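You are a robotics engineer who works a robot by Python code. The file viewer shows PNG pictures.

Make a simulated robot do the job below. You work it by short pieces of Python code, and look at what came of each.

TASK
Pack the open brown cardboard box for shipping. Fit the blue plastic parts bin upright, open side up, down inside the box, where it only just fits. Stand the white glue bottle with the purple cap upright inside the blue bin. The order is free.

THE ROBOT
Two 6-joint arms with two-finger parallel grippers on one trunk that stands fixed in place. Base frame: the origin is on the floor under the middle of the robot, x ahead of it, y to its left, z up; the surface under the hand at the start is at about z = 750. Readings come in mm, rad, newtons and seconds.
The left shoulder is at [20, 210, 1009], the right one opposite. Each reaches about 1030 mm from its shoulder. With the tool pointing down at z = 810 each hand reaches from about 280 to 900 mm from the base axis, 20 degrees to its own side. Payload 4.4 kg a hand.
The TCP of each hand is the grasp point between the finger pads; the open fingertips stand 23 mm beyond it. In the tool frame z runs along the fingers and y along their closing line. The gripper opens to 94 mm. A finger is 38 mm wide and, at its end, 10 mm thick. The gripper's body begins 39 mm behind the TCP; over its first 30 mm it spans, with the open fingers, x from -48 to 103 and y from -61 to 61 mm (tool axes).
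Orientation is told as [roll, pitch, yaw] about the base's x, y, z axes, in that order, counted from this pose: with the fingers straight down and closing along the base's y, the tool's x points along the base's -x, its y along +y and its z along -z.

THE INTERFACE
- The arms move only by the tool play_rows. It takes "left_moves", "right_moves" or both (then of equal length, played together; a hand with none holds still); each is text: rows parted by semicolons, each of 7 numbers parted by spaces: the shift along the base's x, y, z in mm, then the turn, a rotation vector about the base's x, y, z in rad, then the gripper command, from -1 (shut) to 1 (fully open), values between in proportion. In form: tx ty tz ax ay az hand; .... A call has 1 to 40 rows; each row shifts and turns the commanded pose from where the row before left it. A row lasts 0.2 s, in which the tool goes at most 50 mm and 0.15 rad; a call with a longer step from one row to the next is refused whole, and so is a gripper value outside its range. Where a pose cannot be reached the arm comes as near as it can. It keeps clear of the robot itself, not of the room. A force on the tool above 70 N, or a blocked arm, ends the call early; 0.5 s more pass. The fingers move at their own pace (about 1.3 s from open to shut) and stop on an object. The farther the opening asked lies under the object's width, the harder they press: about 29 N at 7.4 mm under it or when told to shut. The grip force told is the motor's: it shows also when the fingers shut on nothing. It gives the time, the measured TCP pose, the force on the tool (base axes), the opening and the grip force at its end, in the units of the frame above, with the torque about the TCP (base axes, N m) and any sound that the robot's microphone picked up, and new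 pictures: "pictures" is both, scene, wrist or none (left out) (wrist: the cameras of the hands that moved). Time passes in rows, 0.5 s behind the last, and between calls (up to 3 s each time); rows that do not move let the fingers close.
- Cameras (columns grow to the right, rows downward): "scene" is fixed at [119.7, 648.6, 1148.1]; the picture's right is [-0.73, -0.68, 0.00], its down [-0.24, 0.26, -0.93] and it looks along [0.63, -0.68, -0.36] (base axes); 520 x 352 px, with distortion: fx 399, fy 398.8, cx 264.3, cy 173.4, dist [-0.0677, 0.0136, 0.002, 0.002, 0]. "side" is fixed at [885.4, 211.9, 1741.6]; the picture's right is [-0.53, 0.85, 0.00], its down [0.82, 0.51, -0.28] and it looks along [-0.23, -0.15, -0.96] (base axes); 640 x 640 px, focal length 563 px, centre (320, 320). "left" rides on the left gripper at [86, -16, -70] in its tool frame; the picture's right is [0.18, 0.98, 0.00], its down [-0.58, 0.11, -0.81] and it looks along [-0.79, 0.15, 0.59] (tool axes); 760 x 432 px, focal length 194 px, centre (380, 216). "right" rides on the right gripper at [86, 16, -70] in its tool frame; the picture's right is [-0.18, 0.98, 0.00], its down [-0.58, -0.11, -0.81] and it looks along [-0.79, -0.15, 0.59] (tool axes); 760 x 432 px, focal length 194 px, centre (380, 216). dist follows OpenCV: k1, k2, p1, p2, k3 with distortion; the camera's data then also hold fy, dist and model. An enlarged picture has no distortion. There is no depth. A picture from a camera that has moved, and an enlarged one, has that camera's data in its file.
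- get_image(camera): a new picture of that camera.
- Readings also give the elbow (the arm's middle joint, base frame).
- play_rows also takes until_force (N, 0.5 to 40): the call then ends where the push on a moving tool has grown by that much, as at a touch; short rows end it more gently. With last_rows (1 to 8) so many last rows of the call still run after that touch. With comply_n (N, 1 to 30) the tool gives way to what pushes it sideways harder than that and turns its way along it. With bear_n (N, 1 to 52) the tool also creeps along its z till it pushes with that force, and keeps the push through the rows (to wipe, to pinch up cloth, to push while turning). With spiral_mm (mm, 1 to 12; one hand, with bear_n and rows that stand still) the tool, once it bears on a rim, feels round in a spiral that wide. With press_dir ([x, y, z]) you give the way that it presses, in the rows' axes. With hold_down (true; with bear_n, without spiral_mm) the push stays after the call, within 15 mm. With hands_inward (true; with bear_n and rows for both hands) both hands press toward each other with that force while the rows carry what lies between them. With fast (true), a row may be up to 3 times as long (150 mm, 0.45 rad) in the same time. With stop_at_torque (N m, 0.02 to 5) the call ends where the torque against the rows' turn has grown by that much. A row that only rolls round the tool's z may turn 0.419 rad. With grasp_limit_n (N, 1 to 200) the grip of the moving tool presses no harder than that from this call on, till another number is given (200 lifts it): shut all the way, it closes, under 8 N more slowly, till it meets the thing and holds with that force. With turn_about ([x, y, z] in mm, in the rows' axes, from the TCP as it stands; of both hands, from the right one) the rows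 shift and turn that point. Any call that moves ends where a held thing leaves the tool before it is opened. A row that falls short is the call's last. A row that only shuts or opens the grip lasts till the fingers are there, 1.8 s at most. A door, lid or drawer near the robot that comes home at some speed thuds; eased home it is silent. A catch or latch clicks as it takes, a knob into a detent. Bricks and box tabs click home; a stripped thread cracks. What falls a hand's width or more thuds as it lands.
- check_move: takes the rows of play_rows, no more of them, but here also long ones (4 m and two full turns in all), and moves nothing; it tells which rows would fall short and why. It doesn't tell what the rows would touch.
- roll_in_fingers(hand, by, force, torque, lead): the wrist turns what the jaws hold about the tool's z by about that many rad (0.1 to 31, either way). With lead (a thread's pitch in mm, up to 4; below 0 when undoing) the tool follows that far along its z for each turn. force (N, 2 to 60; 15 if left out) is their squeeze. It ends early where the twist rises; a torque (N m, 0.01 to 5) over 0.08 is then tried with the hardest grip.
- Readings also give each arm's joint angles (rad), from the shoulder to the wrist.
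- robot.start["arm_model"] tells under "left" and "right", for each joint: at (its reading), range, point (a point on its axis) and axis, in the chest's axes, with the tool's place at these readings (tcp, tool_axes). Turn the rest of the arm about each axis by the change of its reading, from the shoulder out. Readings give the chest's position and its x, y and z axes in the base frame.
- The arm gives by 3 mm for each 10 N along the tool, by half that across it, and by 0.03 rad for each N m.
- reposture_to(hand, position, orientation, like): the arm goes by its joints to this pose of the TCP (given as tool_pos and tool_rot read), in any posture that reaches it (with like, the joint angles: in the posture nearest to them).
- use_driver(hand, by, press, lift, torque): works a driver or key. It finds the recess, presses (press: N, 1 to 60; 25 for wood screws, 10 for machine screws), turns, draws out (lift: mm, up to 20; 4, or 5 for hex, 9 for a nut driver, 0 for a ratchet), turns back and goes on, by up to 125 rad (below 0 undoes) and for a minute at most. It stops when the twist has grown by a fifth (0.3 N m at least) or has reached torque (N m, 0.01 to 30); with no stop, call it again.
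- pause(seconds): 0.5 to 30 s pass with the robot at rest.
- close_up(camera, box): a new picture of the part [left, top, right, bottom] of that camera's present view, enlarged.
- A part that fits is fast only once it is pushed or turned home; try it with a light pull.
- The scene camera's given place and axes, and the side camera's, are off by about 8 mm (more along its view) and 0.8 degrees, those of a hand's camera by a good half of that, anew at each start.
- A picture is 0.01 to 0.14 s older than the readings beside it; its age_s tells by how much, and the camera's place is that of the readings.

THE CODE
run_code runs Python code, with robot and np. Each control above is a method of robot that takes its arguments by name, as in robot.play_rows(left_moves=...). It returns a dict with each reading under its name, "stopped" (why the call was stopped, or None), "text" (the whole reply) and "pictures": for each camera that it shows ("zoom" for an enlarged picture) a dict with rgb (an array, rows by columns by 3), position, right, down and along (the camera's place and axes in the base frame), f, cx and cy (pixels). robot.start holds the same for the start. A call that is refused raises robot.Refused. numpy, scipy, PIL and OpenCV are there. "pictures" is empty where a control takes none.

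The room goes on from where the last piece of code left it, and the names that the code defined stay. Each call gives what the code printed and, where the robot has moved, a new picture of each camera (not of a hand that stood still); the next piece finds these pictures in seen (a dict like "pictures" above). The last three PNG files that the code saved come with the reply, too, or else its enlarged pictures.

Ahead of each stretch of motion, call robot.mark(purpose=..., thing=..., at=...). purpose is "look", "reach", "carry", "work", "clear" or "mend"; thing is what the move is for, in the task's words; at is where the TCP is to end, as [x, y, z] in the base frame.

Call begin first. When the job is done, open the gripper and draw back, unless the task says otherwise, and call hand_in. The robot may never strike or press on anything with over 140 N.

Request:
begin()

```text
The code runs in /workdir/runs/start0.
t: 0.0
left_tool_pos: [669.2, 286.6, 1002.9]
left_tool_rot: [-0.001, 0.0, 0.002]
left_wrist_force: [-0.4, -0.3, -0.9]
left_ft_torque: [-0.01, -0.01, 0.0]
left_opening: 94.0
left_gripper_force: 0.3
left_joint angles: [-0.08, 0.628, 0.0, 1.587, -0.419, 0.998, 0.323]
left_elbow: [326.7, 307.3, 1349.6]
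right_tool_pos: [628.4, -242.8, 979.6]
right_tool_rot: [0.0, 0.001, 0.0]
right_wrist_force: [0.4, 0.5, -1.1]
right_ft_torque: [0.0, 0.02, 0.03]
right_opening: 94.0
right_gripper_force: 0.1
right_joint angles: [-0.136, 0.592, 0.0, 1.777, -0.457, 0.876, 0.45]
right_elbow: [311.6, -294.4, 1364.4]
chest position: [-0.1, 0.9, 1007.9]
chest axes: [[1.0, 0.0, 0.0], [0.0, 1.0, 0.0], [0.0, 0.0, 1.0]]
at 0 s; pictures: scene, right, left, side
```

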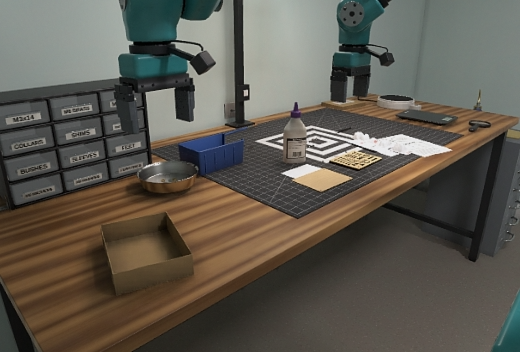

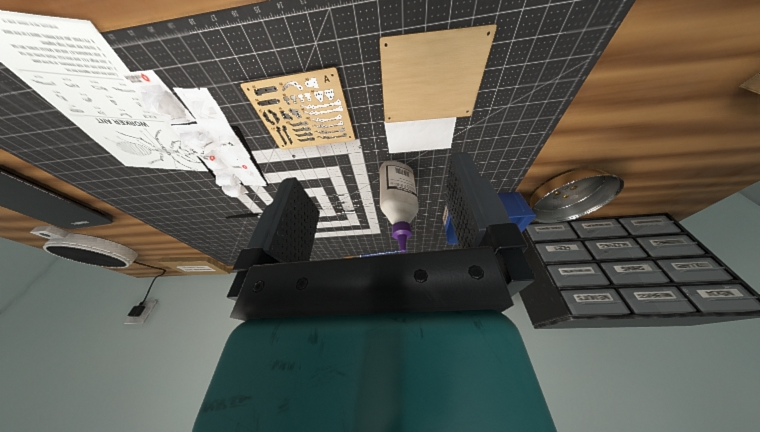

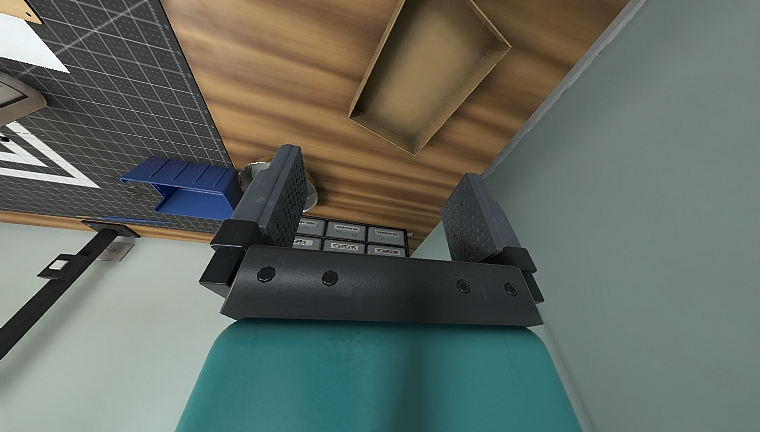

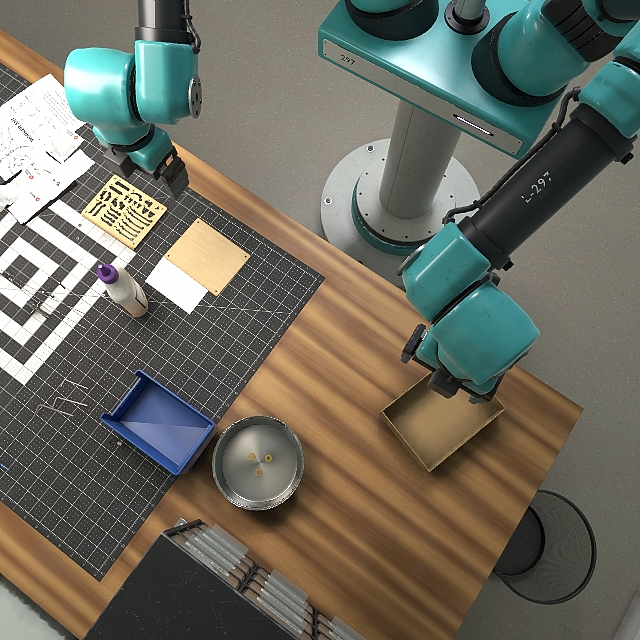

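```python
print(robot.start.keys())
print(robot.start['text'])
for k,v in robot.start['pictures'].items():
    print(k,{a:(b if a!='rgb' else b.shape) for a,b in v.items()})
print(robot.start['arm_model'])
z1=robot.close_up(camera='side',box=[90,360,230,500])
z2=robot.close_up(camera='side',box=[370,350,520,500])
z3=robot.close_up(camera='side',box=[70,240,170,340])
print(z1['text'])
print({a:(b if a!='rgb' else b.shape) for a,b in z1['pictures']['zoom'].items()})
```

```text
dict_keys(['stopped', 'text', 't', 'left_tool_pos', 'left_tool_rot', 'left_wrist_force', 'left_ft_torque', 'left_opening', 'left_gripper_force', 'left_joint angles', 'left_elbow', 'right_tool_pos', 'right_tool_rot', 'right_wrist_force', 'right_ft_torque', 'right_opening', 'right_gripper_force', 'right_joint angles', 'right_elbow', 'chest position', 'chest axes', 'pictures', 'arm_model'])
t: 0.0
left_tool_pos: [669.2, 286.6, 1002.9]
left_tool_rot: [-0.001, 0.0, 0.002]
left_wrist_force: [-0.4, -0.3, -0.9]
left_ft_torque: [-0.01, -0.01, 0.0]
left_opening: 94.0
left_gripper_force: 0.3
left_joint angles: [-0.08, 0.628, 0.0, 1.587, -0.419, 0.998, 0.323]
left_elbow: [326.7, 307.3, 1349.6]
right_tool_pos: [628.4, -242.8, 979.6]
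right_tool_rot: [0.0, 0.001, 0.0]
right_wrist_force: [0.4, 0.5, -1.1]
right_ft_torque: [0.0, 0.02, 0.03]
right_opening: 94.0
right_gripper_force: 0.1
right_joint angles: [-0.136, 0.592, 0.0, 1.777, -0.457, 0.876, 0.45]
right_elbow: [311.6, -294.4, 1364.4]
chest position: [-0.1, 0.9, 1007.9]
chest axes: [[1.0, 0.0, 0.0], [0.0, 1.0, 0.0], [0.0, 0.0, 1.0]]
scene {'position': array([ 119.7,  648.6, 1148.1]), 'right': array([-0.7338, -0.6794,  0.    ]), 'down': array([-0.245 ,  0.2646, -0.9327]), 'along': array([ 0.6337, -0.6844, -0.3606]), 'f': 399.0, 'cx': 264.3, 'cy': 173.4, 'fy': 398.8, 'dist': array([-0.0677,  0.0136,  0.002 ,  0.002 ,  0.    ]), 'model': 'radial', 'age_s': 0.043, 'rgb': (352, 520, 3)}
right {'position': array([ 540.9, -226.5, 1050.9]), 'right': array([ 1.820e-01,  9.833e-01, -2.000e-04]), 'down': array([ 0.5808, -0.1073,  0.8069]), 'along': array([ 0.7934, -0.147 , -0.5906]), 'f': 193.7, 'cx': 380.0, 'cy': 216.0, 'age_s': 0.048, 'rgb': (432, 760, 3)}
left {'position': array([ 581.6,  269.8, 1072.6]), 'right': array([-1.825e-01,  9.832e-01, -2.000e-04]), 'down': array([0.582 , 0.1082, 0.806 ]), 'along': array([ 0.7924,  0.147 , -0.592 ]), 'f': 193.7, 'cx': 380.0, 'cy': 216.0, 'age_s': 0.029, 'rgb': (432, 760, 3)}
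side {'position': array([ 885.4,  211.9, 1741.6]), 'right': array([-0.5284,  0.849 ,  0.    ]), 'down': array([ 0.8162,  0.508 , -0.2754]), 'along': array([-0.2338, -0.1455, -0.9613]), 'f': 562.8, 'cx': 320.0, 'cy': 320.0, 'age_s': 0.021, 'rgb': (640, 640, 3)}
{'left': {'at': [-0.08029, 0.62779, 0.0, 1.5872, -0.41888, 0.99763, 0.32236], 'range': [[-2.25147, 2.25147], [-1.46608, 2.05949], [0.0, 0.0], [0.03491, 2.56563], [-2.86234, 2.86234], [-2.00713, 2.00713], [-3.00197, 3.00197]], 'point': [[20.0, 148.4, -167.7], [20.0, 209.6, 0.0], [102.1, 242.3, 108.9], [326.9, 307.9, 341.3], [445.9, 285.7, 308.5], [669.0, 285.7, 172.0], [669.0, 285.7, 102.0]], 'axis': [[0.0, 0.3429, 0.9394], [0.0803, 0.9363, -0.3418], [0.0, 0.0, 0.0], [0.0803, 0.9363, -0.3418], [-0.7969, 0.2663, 0.5422], [0.3168, 0.9485, -0.0001], [0.0, 0.0001, 1.0]], 'slides': [False, False, False, False, False, False, False], 'tcp': [669.0, 285.6, -5.0], 'tool_axes': [[-1.0, 0.0, 0.0], [0.0, 1.0, -0.0001], [0.0, -0.0001, -1.0]]}, 'right': {'at': [-0.13666, 0.59167, 0.0, 1.77692, -0.45763, 0.87633, 0.45064], 'range': [[-2.25147, 2.25147], [-1.46608, 2.05949], [0.0, 0.0], [0.03491, 2.56563], [-2.86234, 2.86234], [-2.00713, 2.00713], [-3.00197, 3.00197]], 'point': [[20.0, -148.4, -167.7], [20.0, -209.6, 0.0], [97.5, -239.5, 113.0], [312.1, -297.1, 356.9], [423.2, -263.5, 309.3], [628.2, -242.7, 148.2], [628.2, -242.7, 78.2]], 'axis': [[0.0, 0.3429, -0.9394], [-0.1363, 0.9306, 0.3397], [0.0, 0.0, 0.0], [-0.1363, 0.9306, 0.3397], [0.6918, 0.3348, -0.6398], [-0.4356, 0.9002, 0.0001], [0.0003, 0.0003, -1.0]], 'slides': [False, False, False, False, False, False, False], 'tcp': [628.2, -242.7, -28.8], 'tool_axes': [[-1.0, 0.0, -0.0003], [0.0, 1.0, 0.0003], [0.0003, 0.0003, -1.0]]}}
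4.57 times; it has an f, cx and cy of its own
{'position': array([ 885.4,  211.9, 1741.6]), 'right': array([-0.5284,  0.849 ,  0.    ]), 'down': array([ 0.8162,  0.508 , -0.2754]), 'along': array([-0.2338, -0.1455, -0.9613]), 'f': 2572.6, 'cx': 1051.4, 'cy': -182.9, 'age_s': 0.021, 'rgb': (640, 640, 3)}
at 0 s; pictures: 002_zoom.png, 003_zoom.png, 004_zoom.png
```

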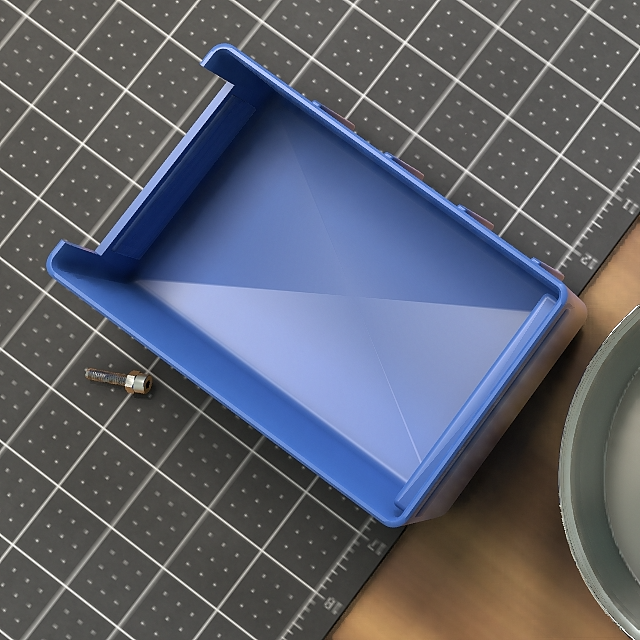

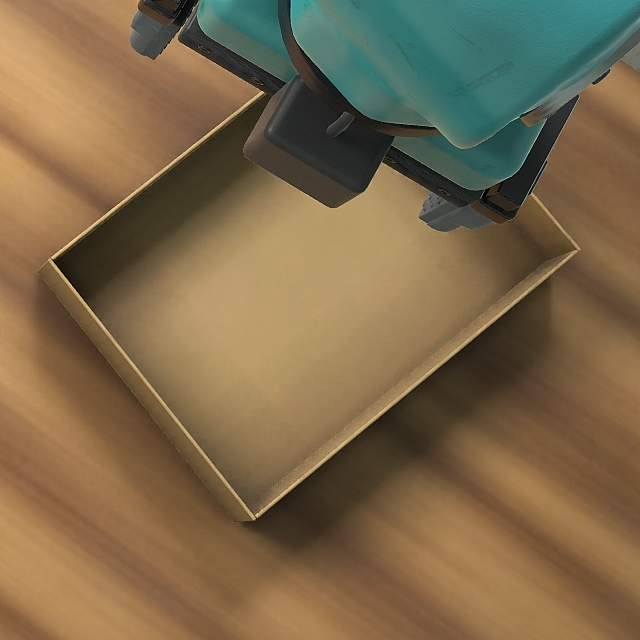

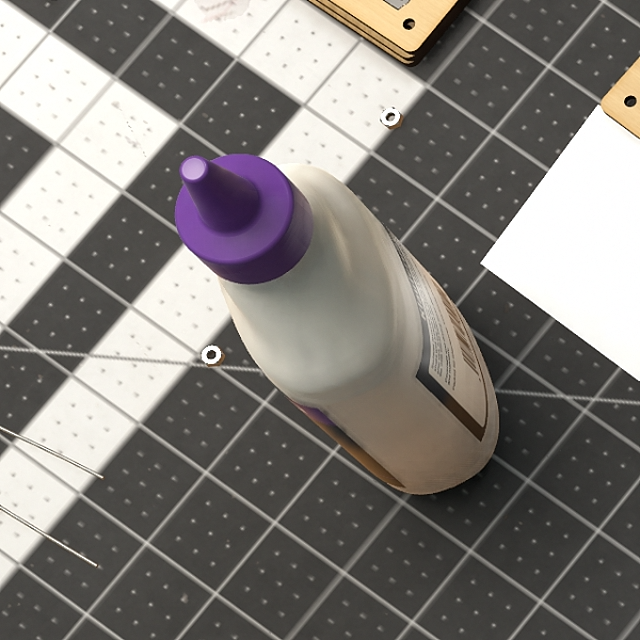

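```python
s1=robot.close_up(camera='scene',box=[165,115,260,190])
s2=robot.close_up(camera='scene',box=[85,200,205,305])
s3=robot.close_up(camera='scene',box=[255,92,335,172])
for s in (s1,s2,s3,z2,z3):
    print({a:(b if a!='rgb' else b.shape) for a,b in s['pictures']['zoom'].items()})
```

```text
{'position': array([ 119.7,  648.6, 1148.1]), 'right': array([-0.7338, -0.6794,  0.    ]), 'down': array([-0.245 ,  0.2646, -0.9327]), 'along': array([ 0.6337, -0.6844, -0.3606]), 'f': 1864.1, 'cx': 503.7, 'cy': 275.3, 'age_s': 0.043, 'rgb': (353, 520, 3)}
{'position': array([ 119.7,  648.6, 1148.1]), 'right': array([-0.7338, -0.6794,  0.    ]), 'down': array([-0.245 ,  0.2646, -0.9327]), 'along': array([ 0.6337, -0.6844, -0.3606]), 'f': 1308.9, 'cx': 658.2, 'cy': -87.5, 'age_s': 0.043, 'rgb': (353, 520, 3)}
{'position': array([ 119.7,  648.6, 1148.1]), 'right': array([-0.7338, -0.6794,  0.    ]), 'down': array([-0.245 ,  0.2646, -0.9327]), 'along': array([ 0.6337, -0.6844, -0.3606]), 'f': 1748.5, 'cx': 124.9, 'cy': 359.0, 'age_s': 0.043, 'rgb': (353, 520, 3)}
{'position': array([ 885.4,  211.9, 1741.6]), 'right': array([-0.5284,  0.849 ,  0.    ]), 'down': array([ 0.8162,  0.508 , -0.2754]), 'along': array([-0.2338, -0.1455, -0.9613]), 'f': 2401.1, 'cx': -213.3, 'cy': -128.0, 'age_s': 0.021, 'rgb': (640, 640, 3)}
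{'position': array([ 885.4,  211.9, 1741.6]), 'right': array([-0.5284,  0.849 ,  0.    ]), 'down': array([ 0.8162,  0.508 , -0.2754]), 'along': array([-0.2338, -0.1455, -0.9613]), 'f': 3601.6, 'cx': 1600.0, 'cy': 512.0, 'age_s': 0.021, 'rgb': (640, 640, 3)}
at 0 s; pictures: 005_zoom.png, 006_zoom.png, 007_zoom.png
```

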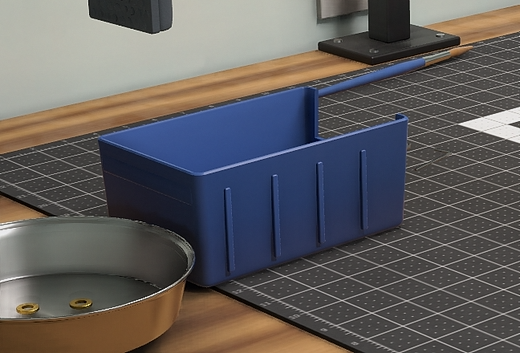

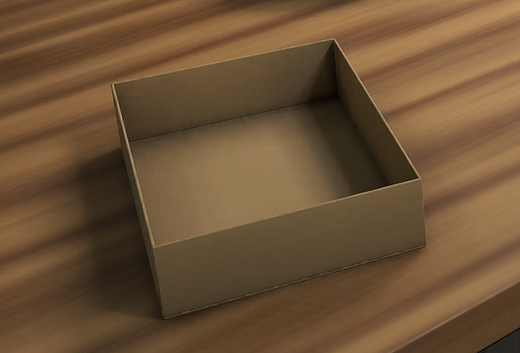

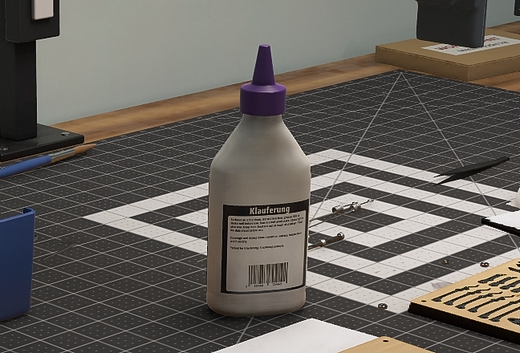

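```python
import cv2
from PIL import Image, ImageDraw
def ray(c,u,v):
    d=c['along']+c['right']*(u-c['cx'])/c['f']+c['down']*(v-c['cy'])/c.get('fy',c['f'])
    return np.array(c['position'],float),d/np.linalg.norm(d)
def onz(c,u,v,z):
    p,d=ray(c,u,v); return p+d*(z-p[2])/d[2]
def proj(c,P):
    q=np.array(P,float)-c['position']; w=q@c['along']
    return np.array([c['cx']+c['f']*(q@c['right'])/w, c['cy']+c.get('fy',c['f'])*(q@c['down'])/w]).T
def tri(*obs):
    A=np.zeros((3,3));b=np.zeros(3);R=[]
    for c,u,v in obs:
        p,d=ray(c,u,v);M=np.eye(3)-np.outer(d,d);A+=M;b+=M@p;R.append((p,M))
    X=np.linalg.solve(A,b)
    return X.round(1),[round(float(np.linalg.norm(M@(X-p))),1) for p,M in R]
Z=lambda r:r['pictures']['zoom']
np.set_printoptions(suppress=True,precision=3)
print('box')
print(tri((Z(z2),51,260),(Z(s2),334,39)))
print(tri((Z(z2),254,519),(Z(s2),111,84)))
print(tri((Z(z2),579,250),(Z(s2),155,248)))
print('bin')
print(tri((Z(z1),398,530),(Z(s1),96,137)))
print(tri((Z(z1),570,292),(Z(s1),197,176)))
print(tri((Z(z1),220,42),(Z(s1),410,118)))
print(tri((Z(z1),43,270),(Z(s1),308,85)))
print('bottle')
print(tri((Z(z3),195,168),(Z(s3),264,45)))
l1=robot.close_up(camera='left',box=[330,0,530,170])
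l2=robot.close_up(camera='left',box=[105,140,255,235])
r1=robot.close_up(camera='right',box=[340,145,480,265])
```

```text
box
(array([740.3, 250.3, 792.1]), [11.7, 11.7])
(array([783.5, 367.5, 791.3]), [12.9, 12.9])
(array([624.8, 425.9, 788.8]), [11.4, 11.4])
bin
(array([1003.2,   29.3,  830.2]), [12.7, 12.7])
(array([906.3,  32.2, 828.6]), [12.1, 12.1])
(array([ 900. , -125.7,  830.2]), [11.3, 11.3])
(array([ 997.1, -128.9,  831.8]), [11.1, 11.1])
bottle
(array([ 801.6, -231.2,  937.7]), [9.9, 9.9])
at 0 s; pictures: 008_zoom.png, 009_zoom.png, 010_zoom.png
```

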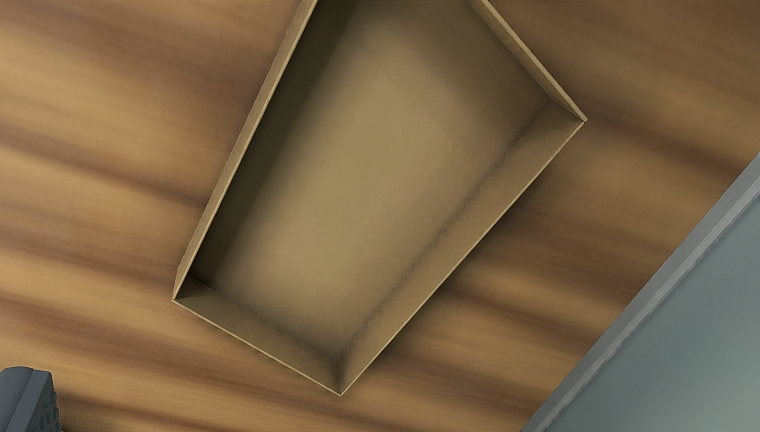

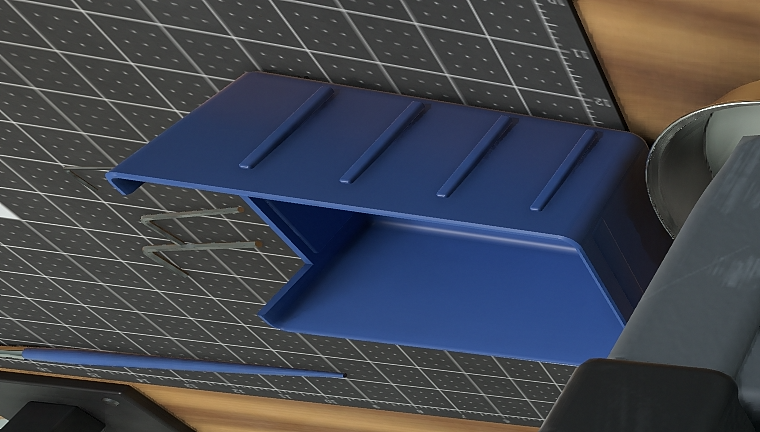

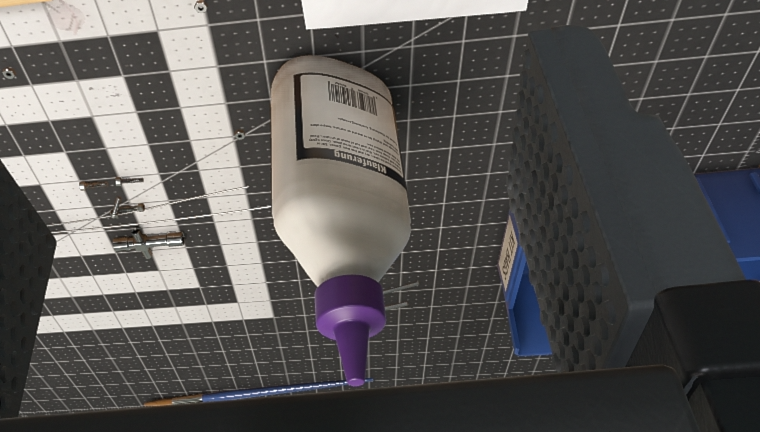

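```python
import time
def mosaic(cam,S=4,box=None):
    base=robot.get_image(camera=cam)['pictures'][cam]
    H,W=base['rgb'].shape[:2]
    if box is None: box=[0,0,W,H]
    w=W/S;h=H/S
    c={k:base[k] for k in ('position','right','down','along')}
    c['f']=base['f']*S;c['cx']=(base['cx']-box[0])*S;c['cy']=(base['cy']-box[1])*S
    OW,OH=int((box[2]-box[0])*S),int((box[3]-box[1])*S)
    acc=np.zeros((OH,OW,3),np.float32);wt=np.zeros((OH,OW),np.float32)
    nx=max(1,int(np.ceil((box[2]-box[0]-w)/(w*0.92)))+1);ny=max(1,int(np.ceil((box[3]-box[1]-h)/(h*0.92)))+1)
    for x in np.linspace(box[0],box[2]-w,nx):
        for y in np.linspace(box[1],box[3]-h,ny):
            x=min(max(x,0),W-w);y=min(max(y,0),H-h)
            t=Z(robot.close_up(camera=cam,box=[int(round(x)),int(round(y)),int(round(x+w)),int(round(y+h))]))
            s=c['f']/t['f']
            # continuous pixel coords (pixel centre at i+0.5)
            M=np.array([[s,0,c['cx']-s*t['cx']+0.5*s-0.5],[0,s,c['cy']-s*t['cy']+0.5*s-0.5]])
            m=np.zeros(t['rgb'].shape[:2],np.float32);m[1:-1,1:-1]=1
            im=cv2.warpAffine(t['rgb'].astype(np.float32),M,(OW,OH),flags=cv2.INTER_LINEAR,borderMode=cv2.BORDER_REPLICATE)
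            mm=cv2.warpAffine(m,M,(OW,OH))
            acc+=im*mm[...,None];wt+=mm
    c['rgb']=(acc/np.maximum(wt,1e-6)[...,None]).clip(0,255).astype(np.uint8)
    return c
t0=time.time()
M0={}
for cam in ('side','scene','left','right'):
    M0[cam]=mosaic(cam,4); print(cam,time.time()-t0,M0[cam]['rgb'].shape)
def ortho(c,z,x0,x1,y0,y1,res=1.0):
    # rows: x decreasing downward ; cols: y decreasing to the right (seen from above, robot at the bottom)
    xs=np.arange(x1,x0,-res);ys=np.arange(y1,y0,-res)
    X,Y=np.meshgrid(xs,ys,indexing='ij')
    P=np.stack([X.ravel(),Y.ravel(),np.full(X.size,z)],1)
    uv=proj(c,P); w=(P-c['position'])@c['along']; uv[w<=0]=-1e4
    return cv2.remap(c['rgb'],(uv[:,0]-0.5).reshape(X.shape).astype(np.float32),(uv[:,1]-0.5).reshape(X.shape).astype(np.float32),cv2.INTER_LINEAR)
o=[ortho(M0[k],752,450,1150,-500,200) for k in ('side','scene','left','right')]
Image.fromarray(np.vstack([np.hstack(o[:2]),np.hstack(o[2:])])).save('o.png')
```

```text
side 20.367141485214233 (2560, 2560, 3)
scene 32.97070622444153 (1408, 2080, 3)
left 47.72890257835388 (1728, 3040, 3)
right 64.0321581363678 (1728, 3040, 3)
at 0 s; pictures: o.png
```

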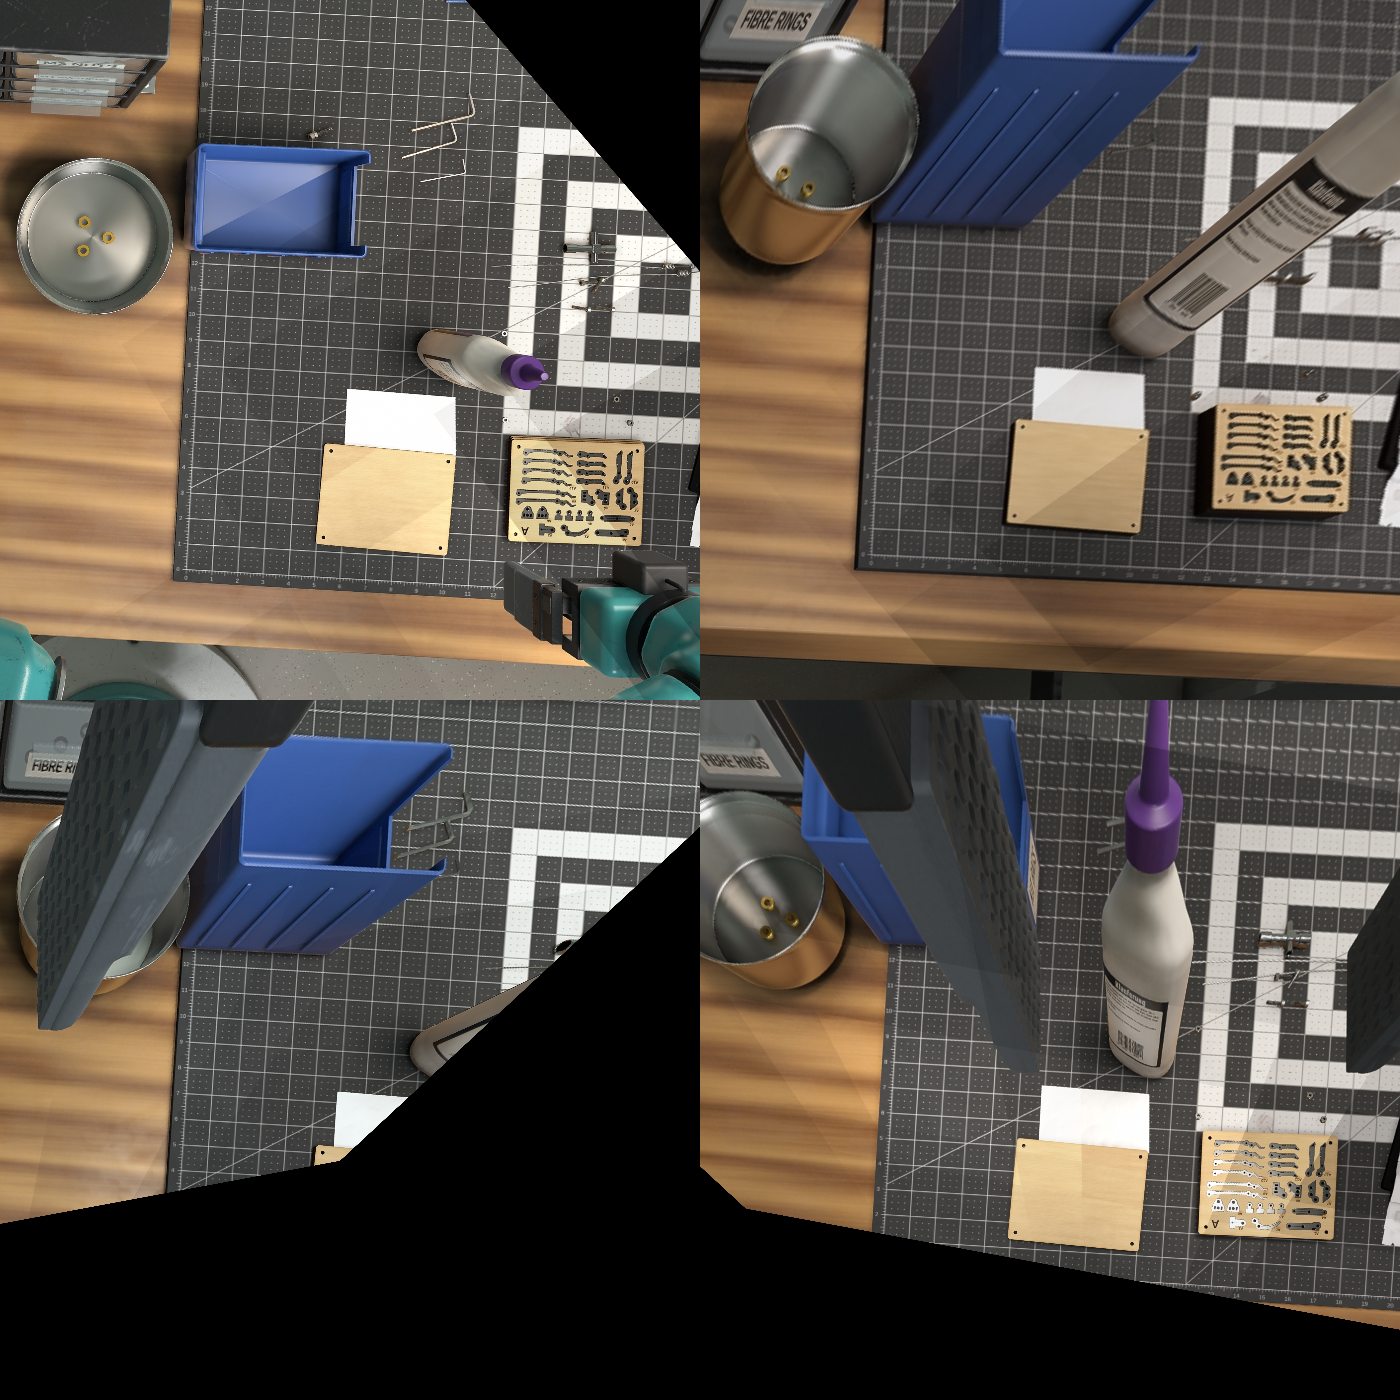

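```python
from scipy.optimize import least_squares
from scipy.spatial.transform import Rotation as Rot
def o2p(k,col,row): return proj(M0[k],[1150-row,200-col,752])
def conv(c,u,v,k):
    m=M0[k]; return np.array([(u-c['cx'])/c['f']*m['f']+m['cx'],(v-c['cy'])/c['f']*m['f']+m['cy']])
man={'p1':{'side':(347,389),'scene':(335,367),'left':(337,392),'right':(341,386)},
'p2':{'side':(455,397),'scene':(444,375),'right':(449,394)},
'w1':{'side':(519,127),'scene':(509,97),'left':(511,128),'right':(515,123)},
'w2':{'side':(568,181),'scene':(560,153),'left':(559,183),'right':(563,177)},
'h1':{'side':(331,451),'scene':(320,427),'left':(322,452),'right':(324,445)},
'h2':{'side':(449,461),'scene':(443,437),'right':(441,456)},
'h3':{'side':(323,537),'scene':(311,515),'right':(315,532)},
'h4':{'side':(441,548),'scene':(433,525),'right':(432,543)}}
OBS={n:{k:o2p(k,*v) for k,v in d.items()} for n,d in man.items()}
OBS['bx1']={'side':conv(Z(z2),51,260,'side'),'scene':conv(Z(s2),334,39,'scene'),'left':conv(Z(l1),173,300,'left')}
OBS['bx2']={'side':conv(Z(z2),254,519,'side'),'scene':conv(Z(s2),111,84,'scene'),'left':conv(Z(l1),341,396,'left')}
OBS['bx3']={'side':conv(Z(z2),579,250,'side'),'scene':conv(Z(s2),155,248,'scene'),'left':conv(Z(l1),586,121,'left')}
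OBS['tip']={'side':conv(Z(z3),195,168,'side'),'scene':conv(Z(s3),264,45,'scene'),'right':conv(Z(r1),356,382,'right')}
def adj(c,p):
    R=Rot.from_rotvec(p[3:6]).as_matrix(); d=dict(c)
    d['position']=c['position']+p[:3]
    for a in ('right','down','along'): d[a]=R@c[a]
    return d
CAMS=['side','scene','left','right']
SIG={'side':(6,0.010),'scene':(6,0.010),'left':(3,0.005),'right':(3,0.005)}
names=list(OBS)
X0=np.array([tri(*[(M0[k],*v) for k,v in OBS[n].items()])[0] for n in names])
def res(x):
    cs={k:adj(M0[k],x[6*i:6*i+6]) for i,k in enumerate(CAMS)}
    P=x[24:].reshape(-1,3);r=[]
    for i,k in enumerate(CAMS):
        r+=list(x[6*i:6*i+3]/SIG[k][0])+list(x[6*i+3:6*i+6]/SIG[k][1])
    for n,p in zip(names,P):
        for k,v in OBS[n].items(): r+=list((proj(cs[k],p)-v)/1.5)
    return np.array(r)
sol=least_squares(res,np.r_[np.zeros(24),X0.ravel()],x_scale='jac')
print(sol.cost);CP={k:sol.x[6*i:6*i+6] for i,k in enumerate(CAMS)};print(CP)
for n,p in zip(names,sol.x[24:].reshape(-1,3)):print(n,p)
print(np.abs(sol.fun[24:]).max())
zm=sol.x[24:].reshape(-1,3)[:4,2].mean()
o=[ortho(adj(M0[k],CP[k]),zm,450,1150,-500,200) for k in CAMS]
Image.fromarray(np.vstack([np.hstack(o[:2]),np.hstack(o[2:])])).save('o.png')
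```

```text
10.482559410339082
{'side': array([-1.258,  3.131,  4.68 ,  0.007, -0.004, -0.002]), 'scene': array([-3.086, -5.154, -2.008,  0.001,  0.004, -0.011]), 'left': array([ 3.509, -0.697, -1.345, -0.   , -0.   ,  0.   ]), 'right': array([-2.423,  1.203,  0.677,  0.001,  0.002,  0.004])}
p1 [ 761.965 -138.228  750.648]
p2 [ 754.173 -246.632  750.29 ]
w1 [1025.002 -311.259  751.028]
w2 [ 970.601 -359.984  750.919]
h1 [ 701.345 -121.516  752.089]
h2 [ 690.302 -238.98   753.115]
h3 [ 614.719 -112.793  752.019]
h4 [ 603.702 -230.249  753.083]
bx1 [735.368 250.005 787.292]
bx2 [780.447 366.804 787.391]
bx3 [621.051 426.86  786.631]
tip [ 794.23  -237.511  927.428]
1.40989389644695
at 0 s; pictures: o.png
```

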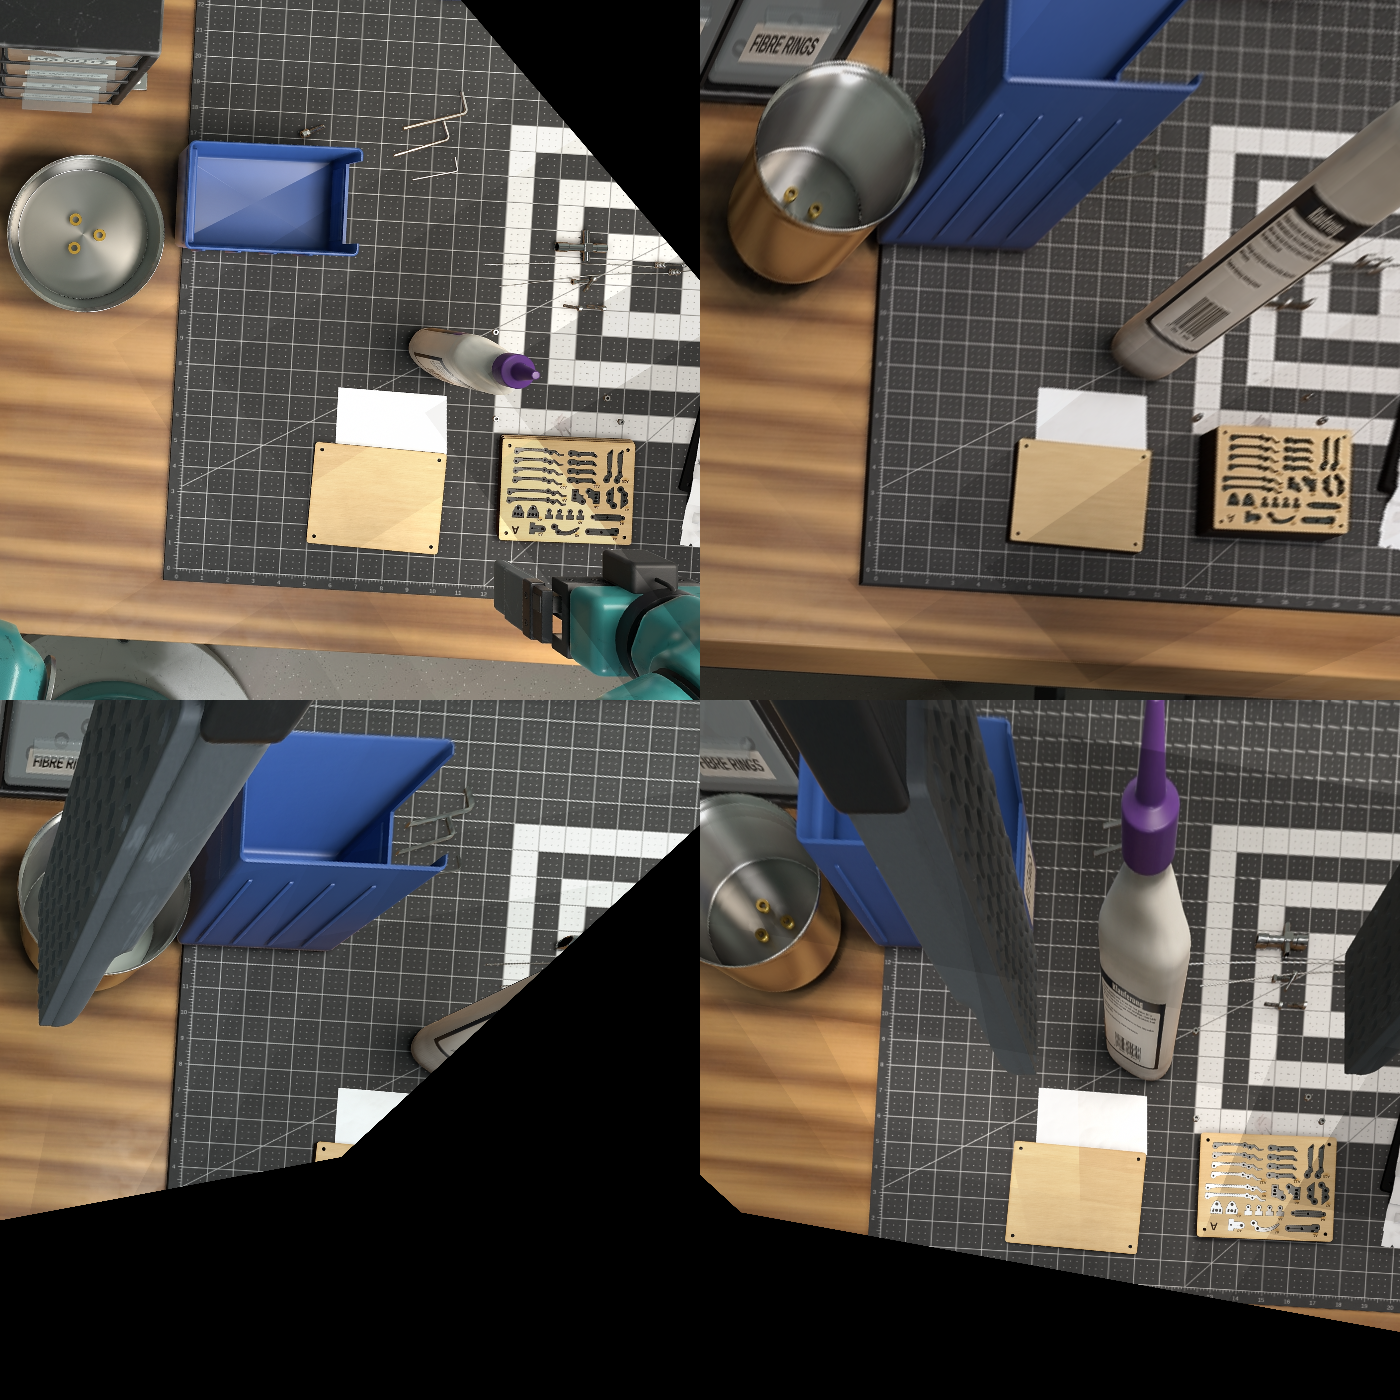

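```python
R0=np.diag([-1.,1,-1])
def toolR(rpy): return Rot.from_euler('xyz',rpy).as_matrix()@R0
C0={k:adj(M0[k],CP[k]) for k in CAMS}
def crop(c,box,s=1.0):
    x0,y0,x1,y1=[int(v) for v in box]
    im=Image.fromarray(c['rgb']).crop((x0,y0,x1,y1)); im=im.resize((int((x1-x0)*s),int((y1-y0)*s)),Image.BICUBIC)
    d=dict(c);d['rgb']=np.array(im);d['f']=c['f']*s;d['cx']=(c['cx']-x0)*s;d['cy']=(c['cy']-y0)*s;d.pop('fy',None)
    return d
def around(c,P,half,s=1.0):
    u,v=proj(c,P);return crop(c,[u-half,v-half,u+half,v+half],s)
def draw(c,polys,col=(255,0,0),closed=True,img=None,gamma=1.0):
    im=(255*(c['rgb']/255.)**gamma).astype(np.uint8).copy() if img is None else img
    for P in polys:
        uv=proj(c,np.array(P))-0.5
        cv2.polylines(im,[np.round(uv*16).astype(np.int32)],closed,col,1,cv2.LINE_AA,4)
    return im
def fingers(pos,rpy,op):
    R=toolR(rpy);out=[]
    for s in (1,-1):
        out.append([np.array(pos)+R@np.array(q) for q in ([19,s*op/2,23],[19,s*(op/2+10),23],[-19,s*(op/2+10),23],[-19,s*op/2,23])])
        out.append([np.array(pos)+R@np.array(q) for q in ([19,s*op/2,23],[19,s*(op/2),-23],[-19,s*(op/2),-23],[-19,s*op/2,23])])
    return out
st=robot.start
FL=fingers(st['left_tool_pos'],st['left_tool_rot'],94);FR=fingers(st['right_tool_pos'],st['right_tool_rot'],94)
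def fit(im,w,h): return cv2.resize(im,(w,h),interpolation=cv2.INTER_AREA)
a=draw(around(C0['scene'],st['left_tool_pos'],220,1.6),FL,gamma=.6)
b=draw(around(C0['scene'],st['right_tool_pos'],120,2.9),FR,gamma=.6)
c=draw(around(C0['side'],st['left_tool_pos'],220,1.6),FL,gamma=.6)
d=draw(around(C0['side'],st['right_tool_pos'],220,1.6),FR,gamma=.6)
Image.fromarray(np.vstack([np.hstack([fit(a,700,700),fit(b,700,700)]),np.hstack([fit(c,700,700),fit(d,700,700)])])).save('a.png')
a=draw(crop(C0['left'],[760,520,2260,1320],1),FL,gamma=.6);b=draw(crop(C0['right'],[760,520,2260,1320],1),FR,gamma=.6)
Image.fromarray(np.vstack([a,b])).save('b.png')
```

```text
at 0 s; pictures: a.png, b.png
```

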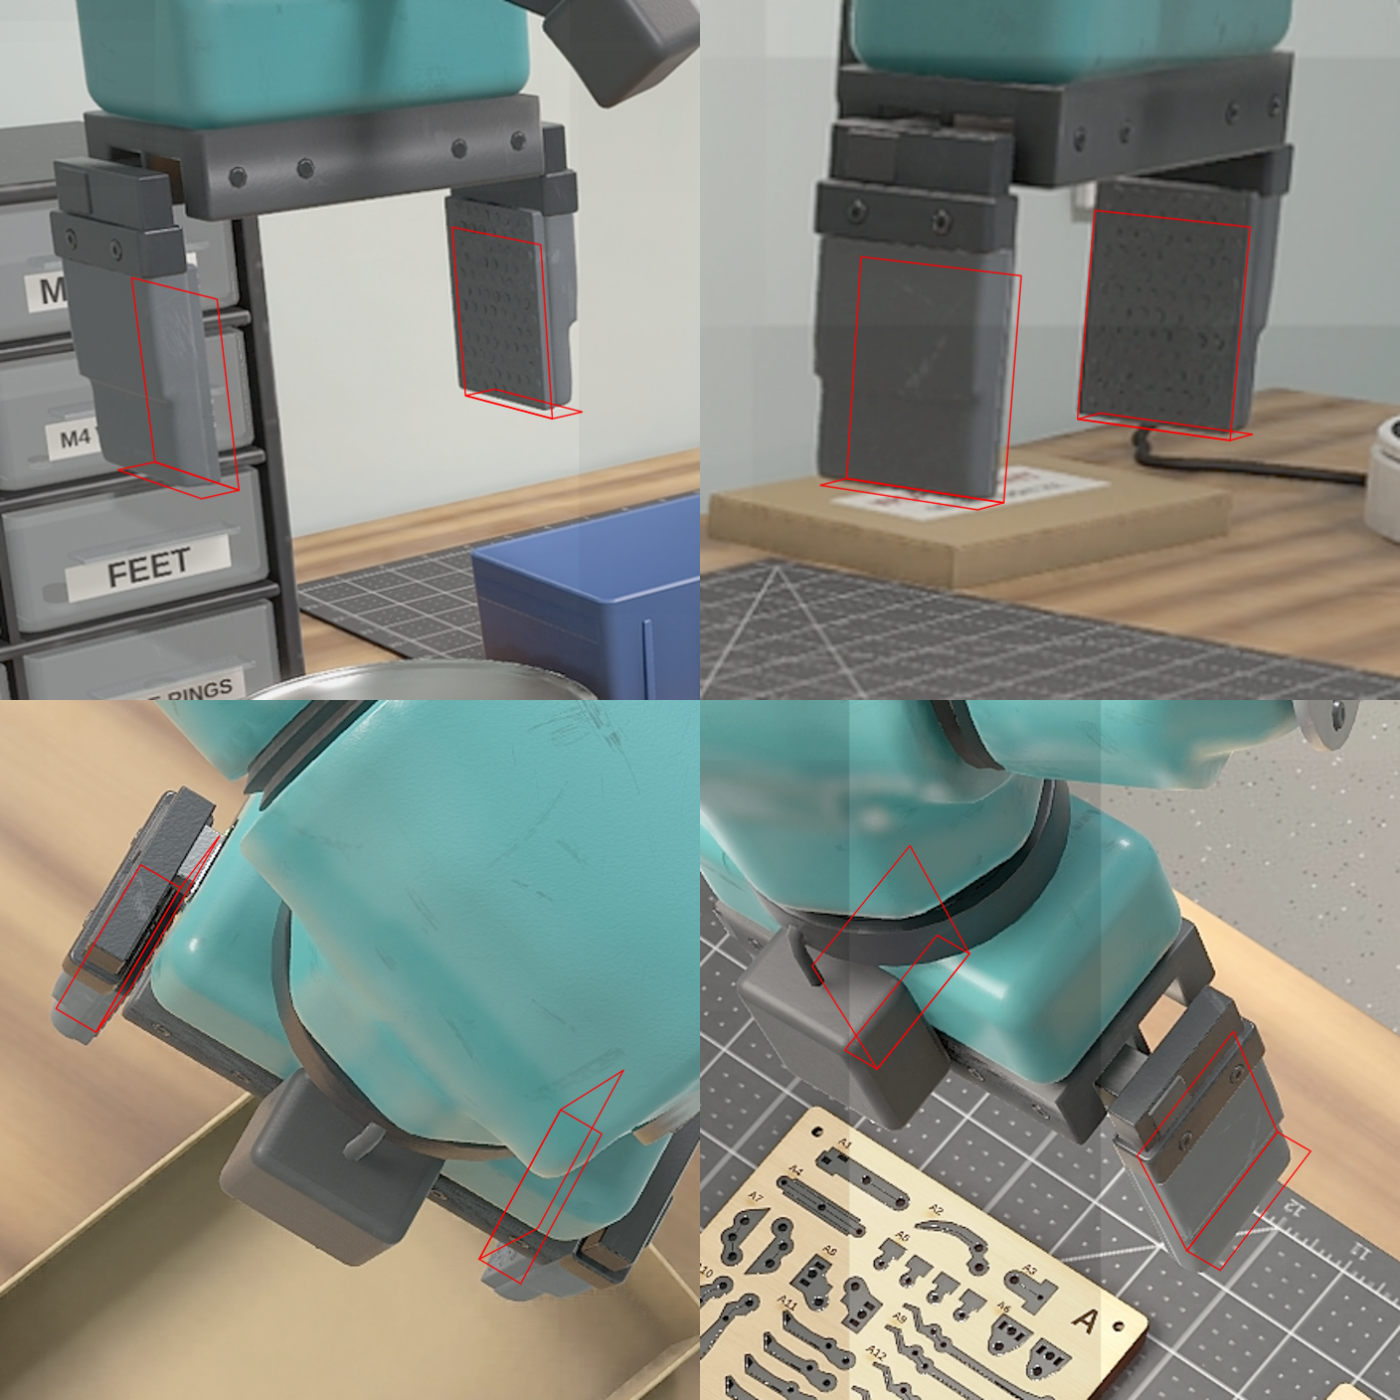

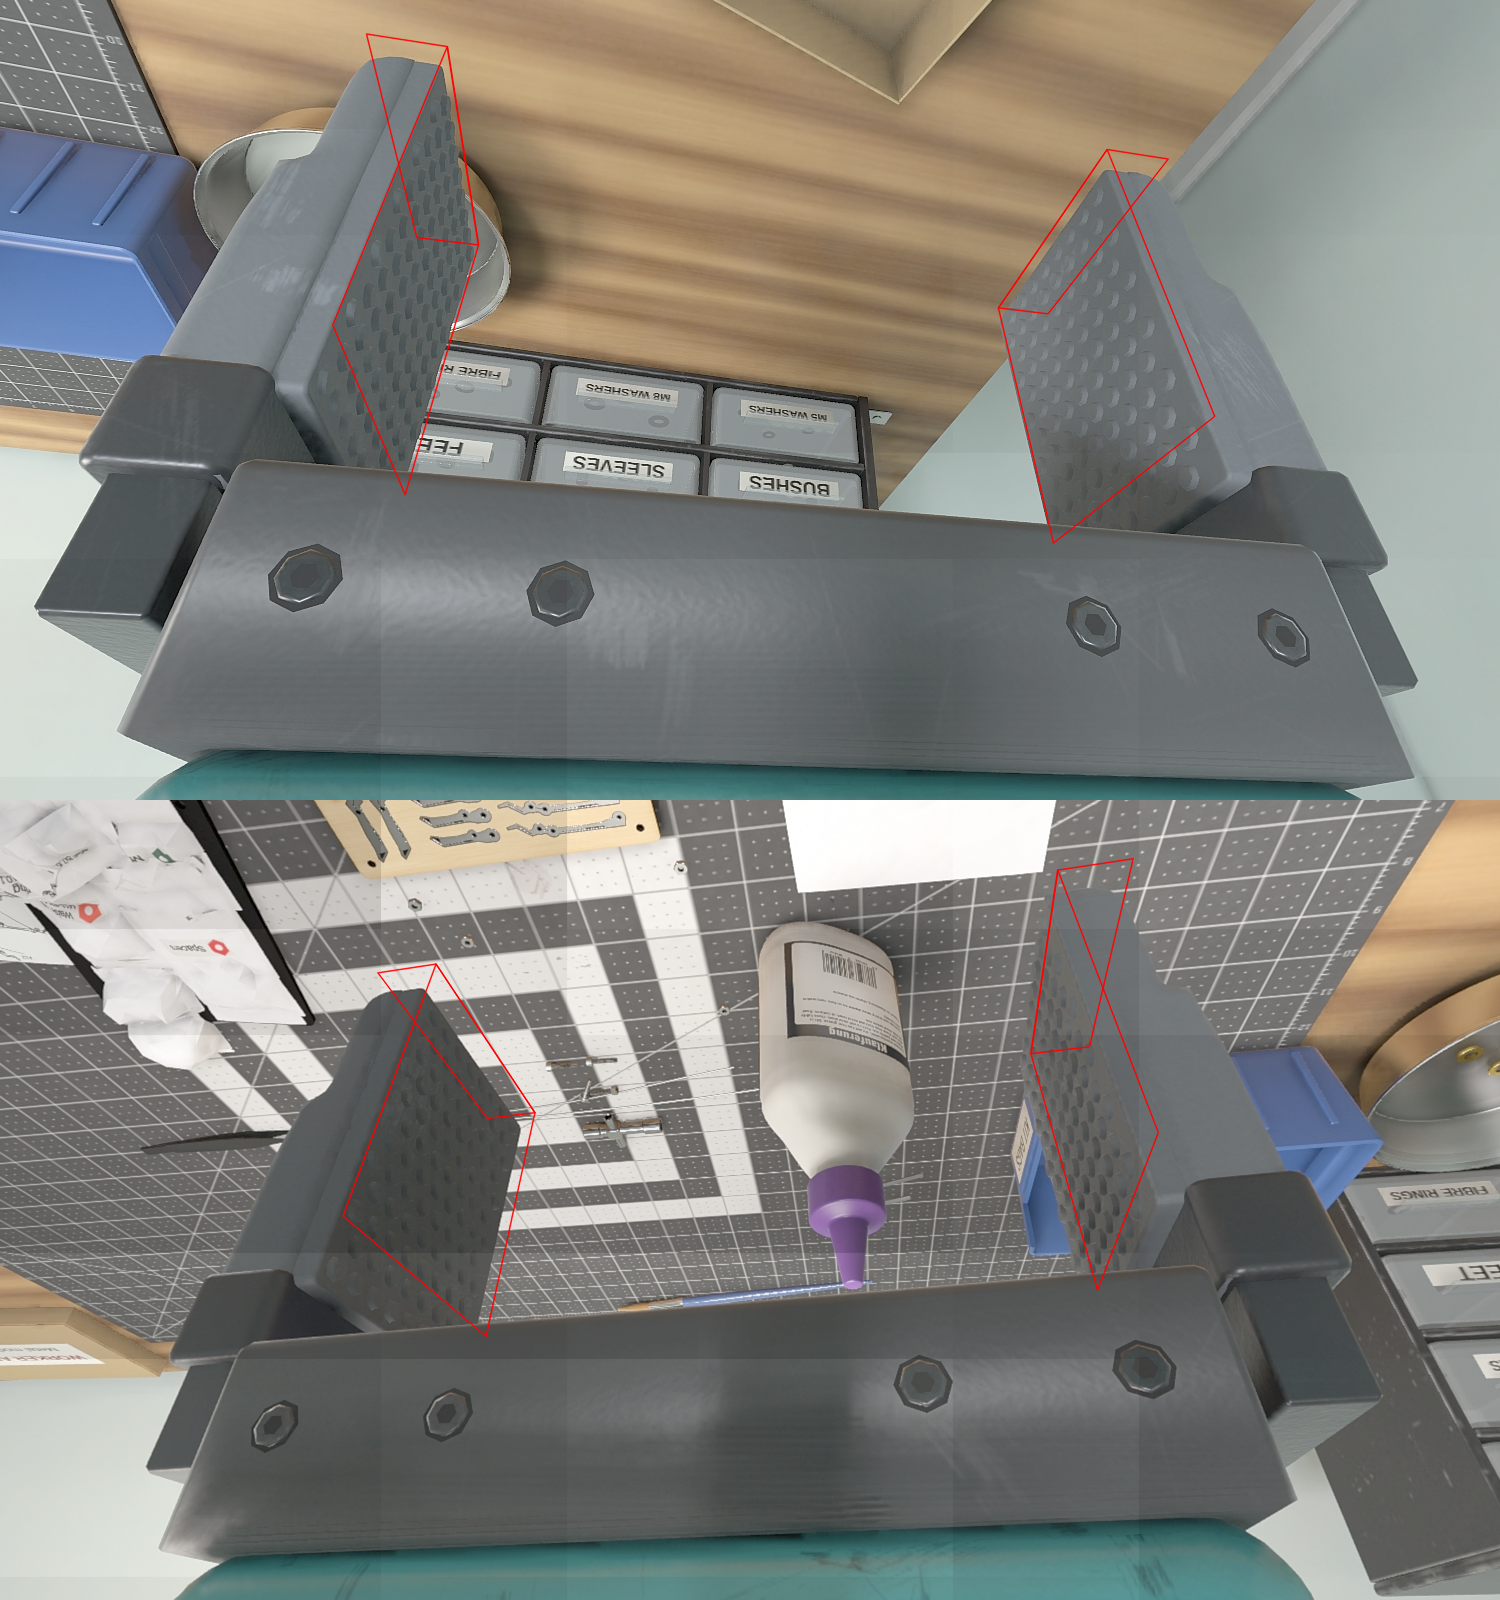

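```python
def tile2m(c,P,half,size,u,v):
    u0,v0=proj(c,P); return np.array([int(u0-half)+u*2*half/size,int(v0-half)+v*2*half/size])
SC=[]  # (cam, hand, xsign, yidx, uv)
for yi,(u,v) in zip((-2,-1,1,2),[(305,577),(560,593),(1094,626),(1283,637)]): SC.append(('left','left',1,yi,np.array([u+760.,v+520])))
for yi,(u,v) in zip((-2,-1,1,2),[(274,627),(447,615),(923,583),(1144,568)]): SC.append(('right','right',1,yi,np.array([u+760.,v+520])))
for yi,(u,v) in zip((2,1,-1,-2),[(237,176),(305,168),(459,148),(518,141)]): SC.append(('scene','left',1,yi,tile2m(C0['scene'],st['left_tool_pos'],220,700,u,v)))
for yi,(u,v) in zip((2,1,-1,-2),[(379,139),(426,131),(533,114),(575,106)]): SC.append(('scene','right',1,yi,tile2m(C0['scene'],st['right_tool_pos'],120,700,u,v)))
for yi,(u,v) in zip((-2,1,2),[(163,329),(441,493),(523,545)]): SC.append(('side','left',-1,yi,tile2m(C0['side'],st['left_tool_pos'],220,700,u,v)))
for yi,(u,v) in zip((-2,1,2),[(53,242),(276,372),(340,409)]): SC.append(('side','right',-1,yi,tile2m(C0['side'],st['right_tool_pos'],220,700,u,v)))
# grid model
o=ortho(C0['side'],zm,550,1150,-330,60,0.5)
Image.fromarray(o).save('o.png')
```

```text
at 0 s; pictures: o.png
```

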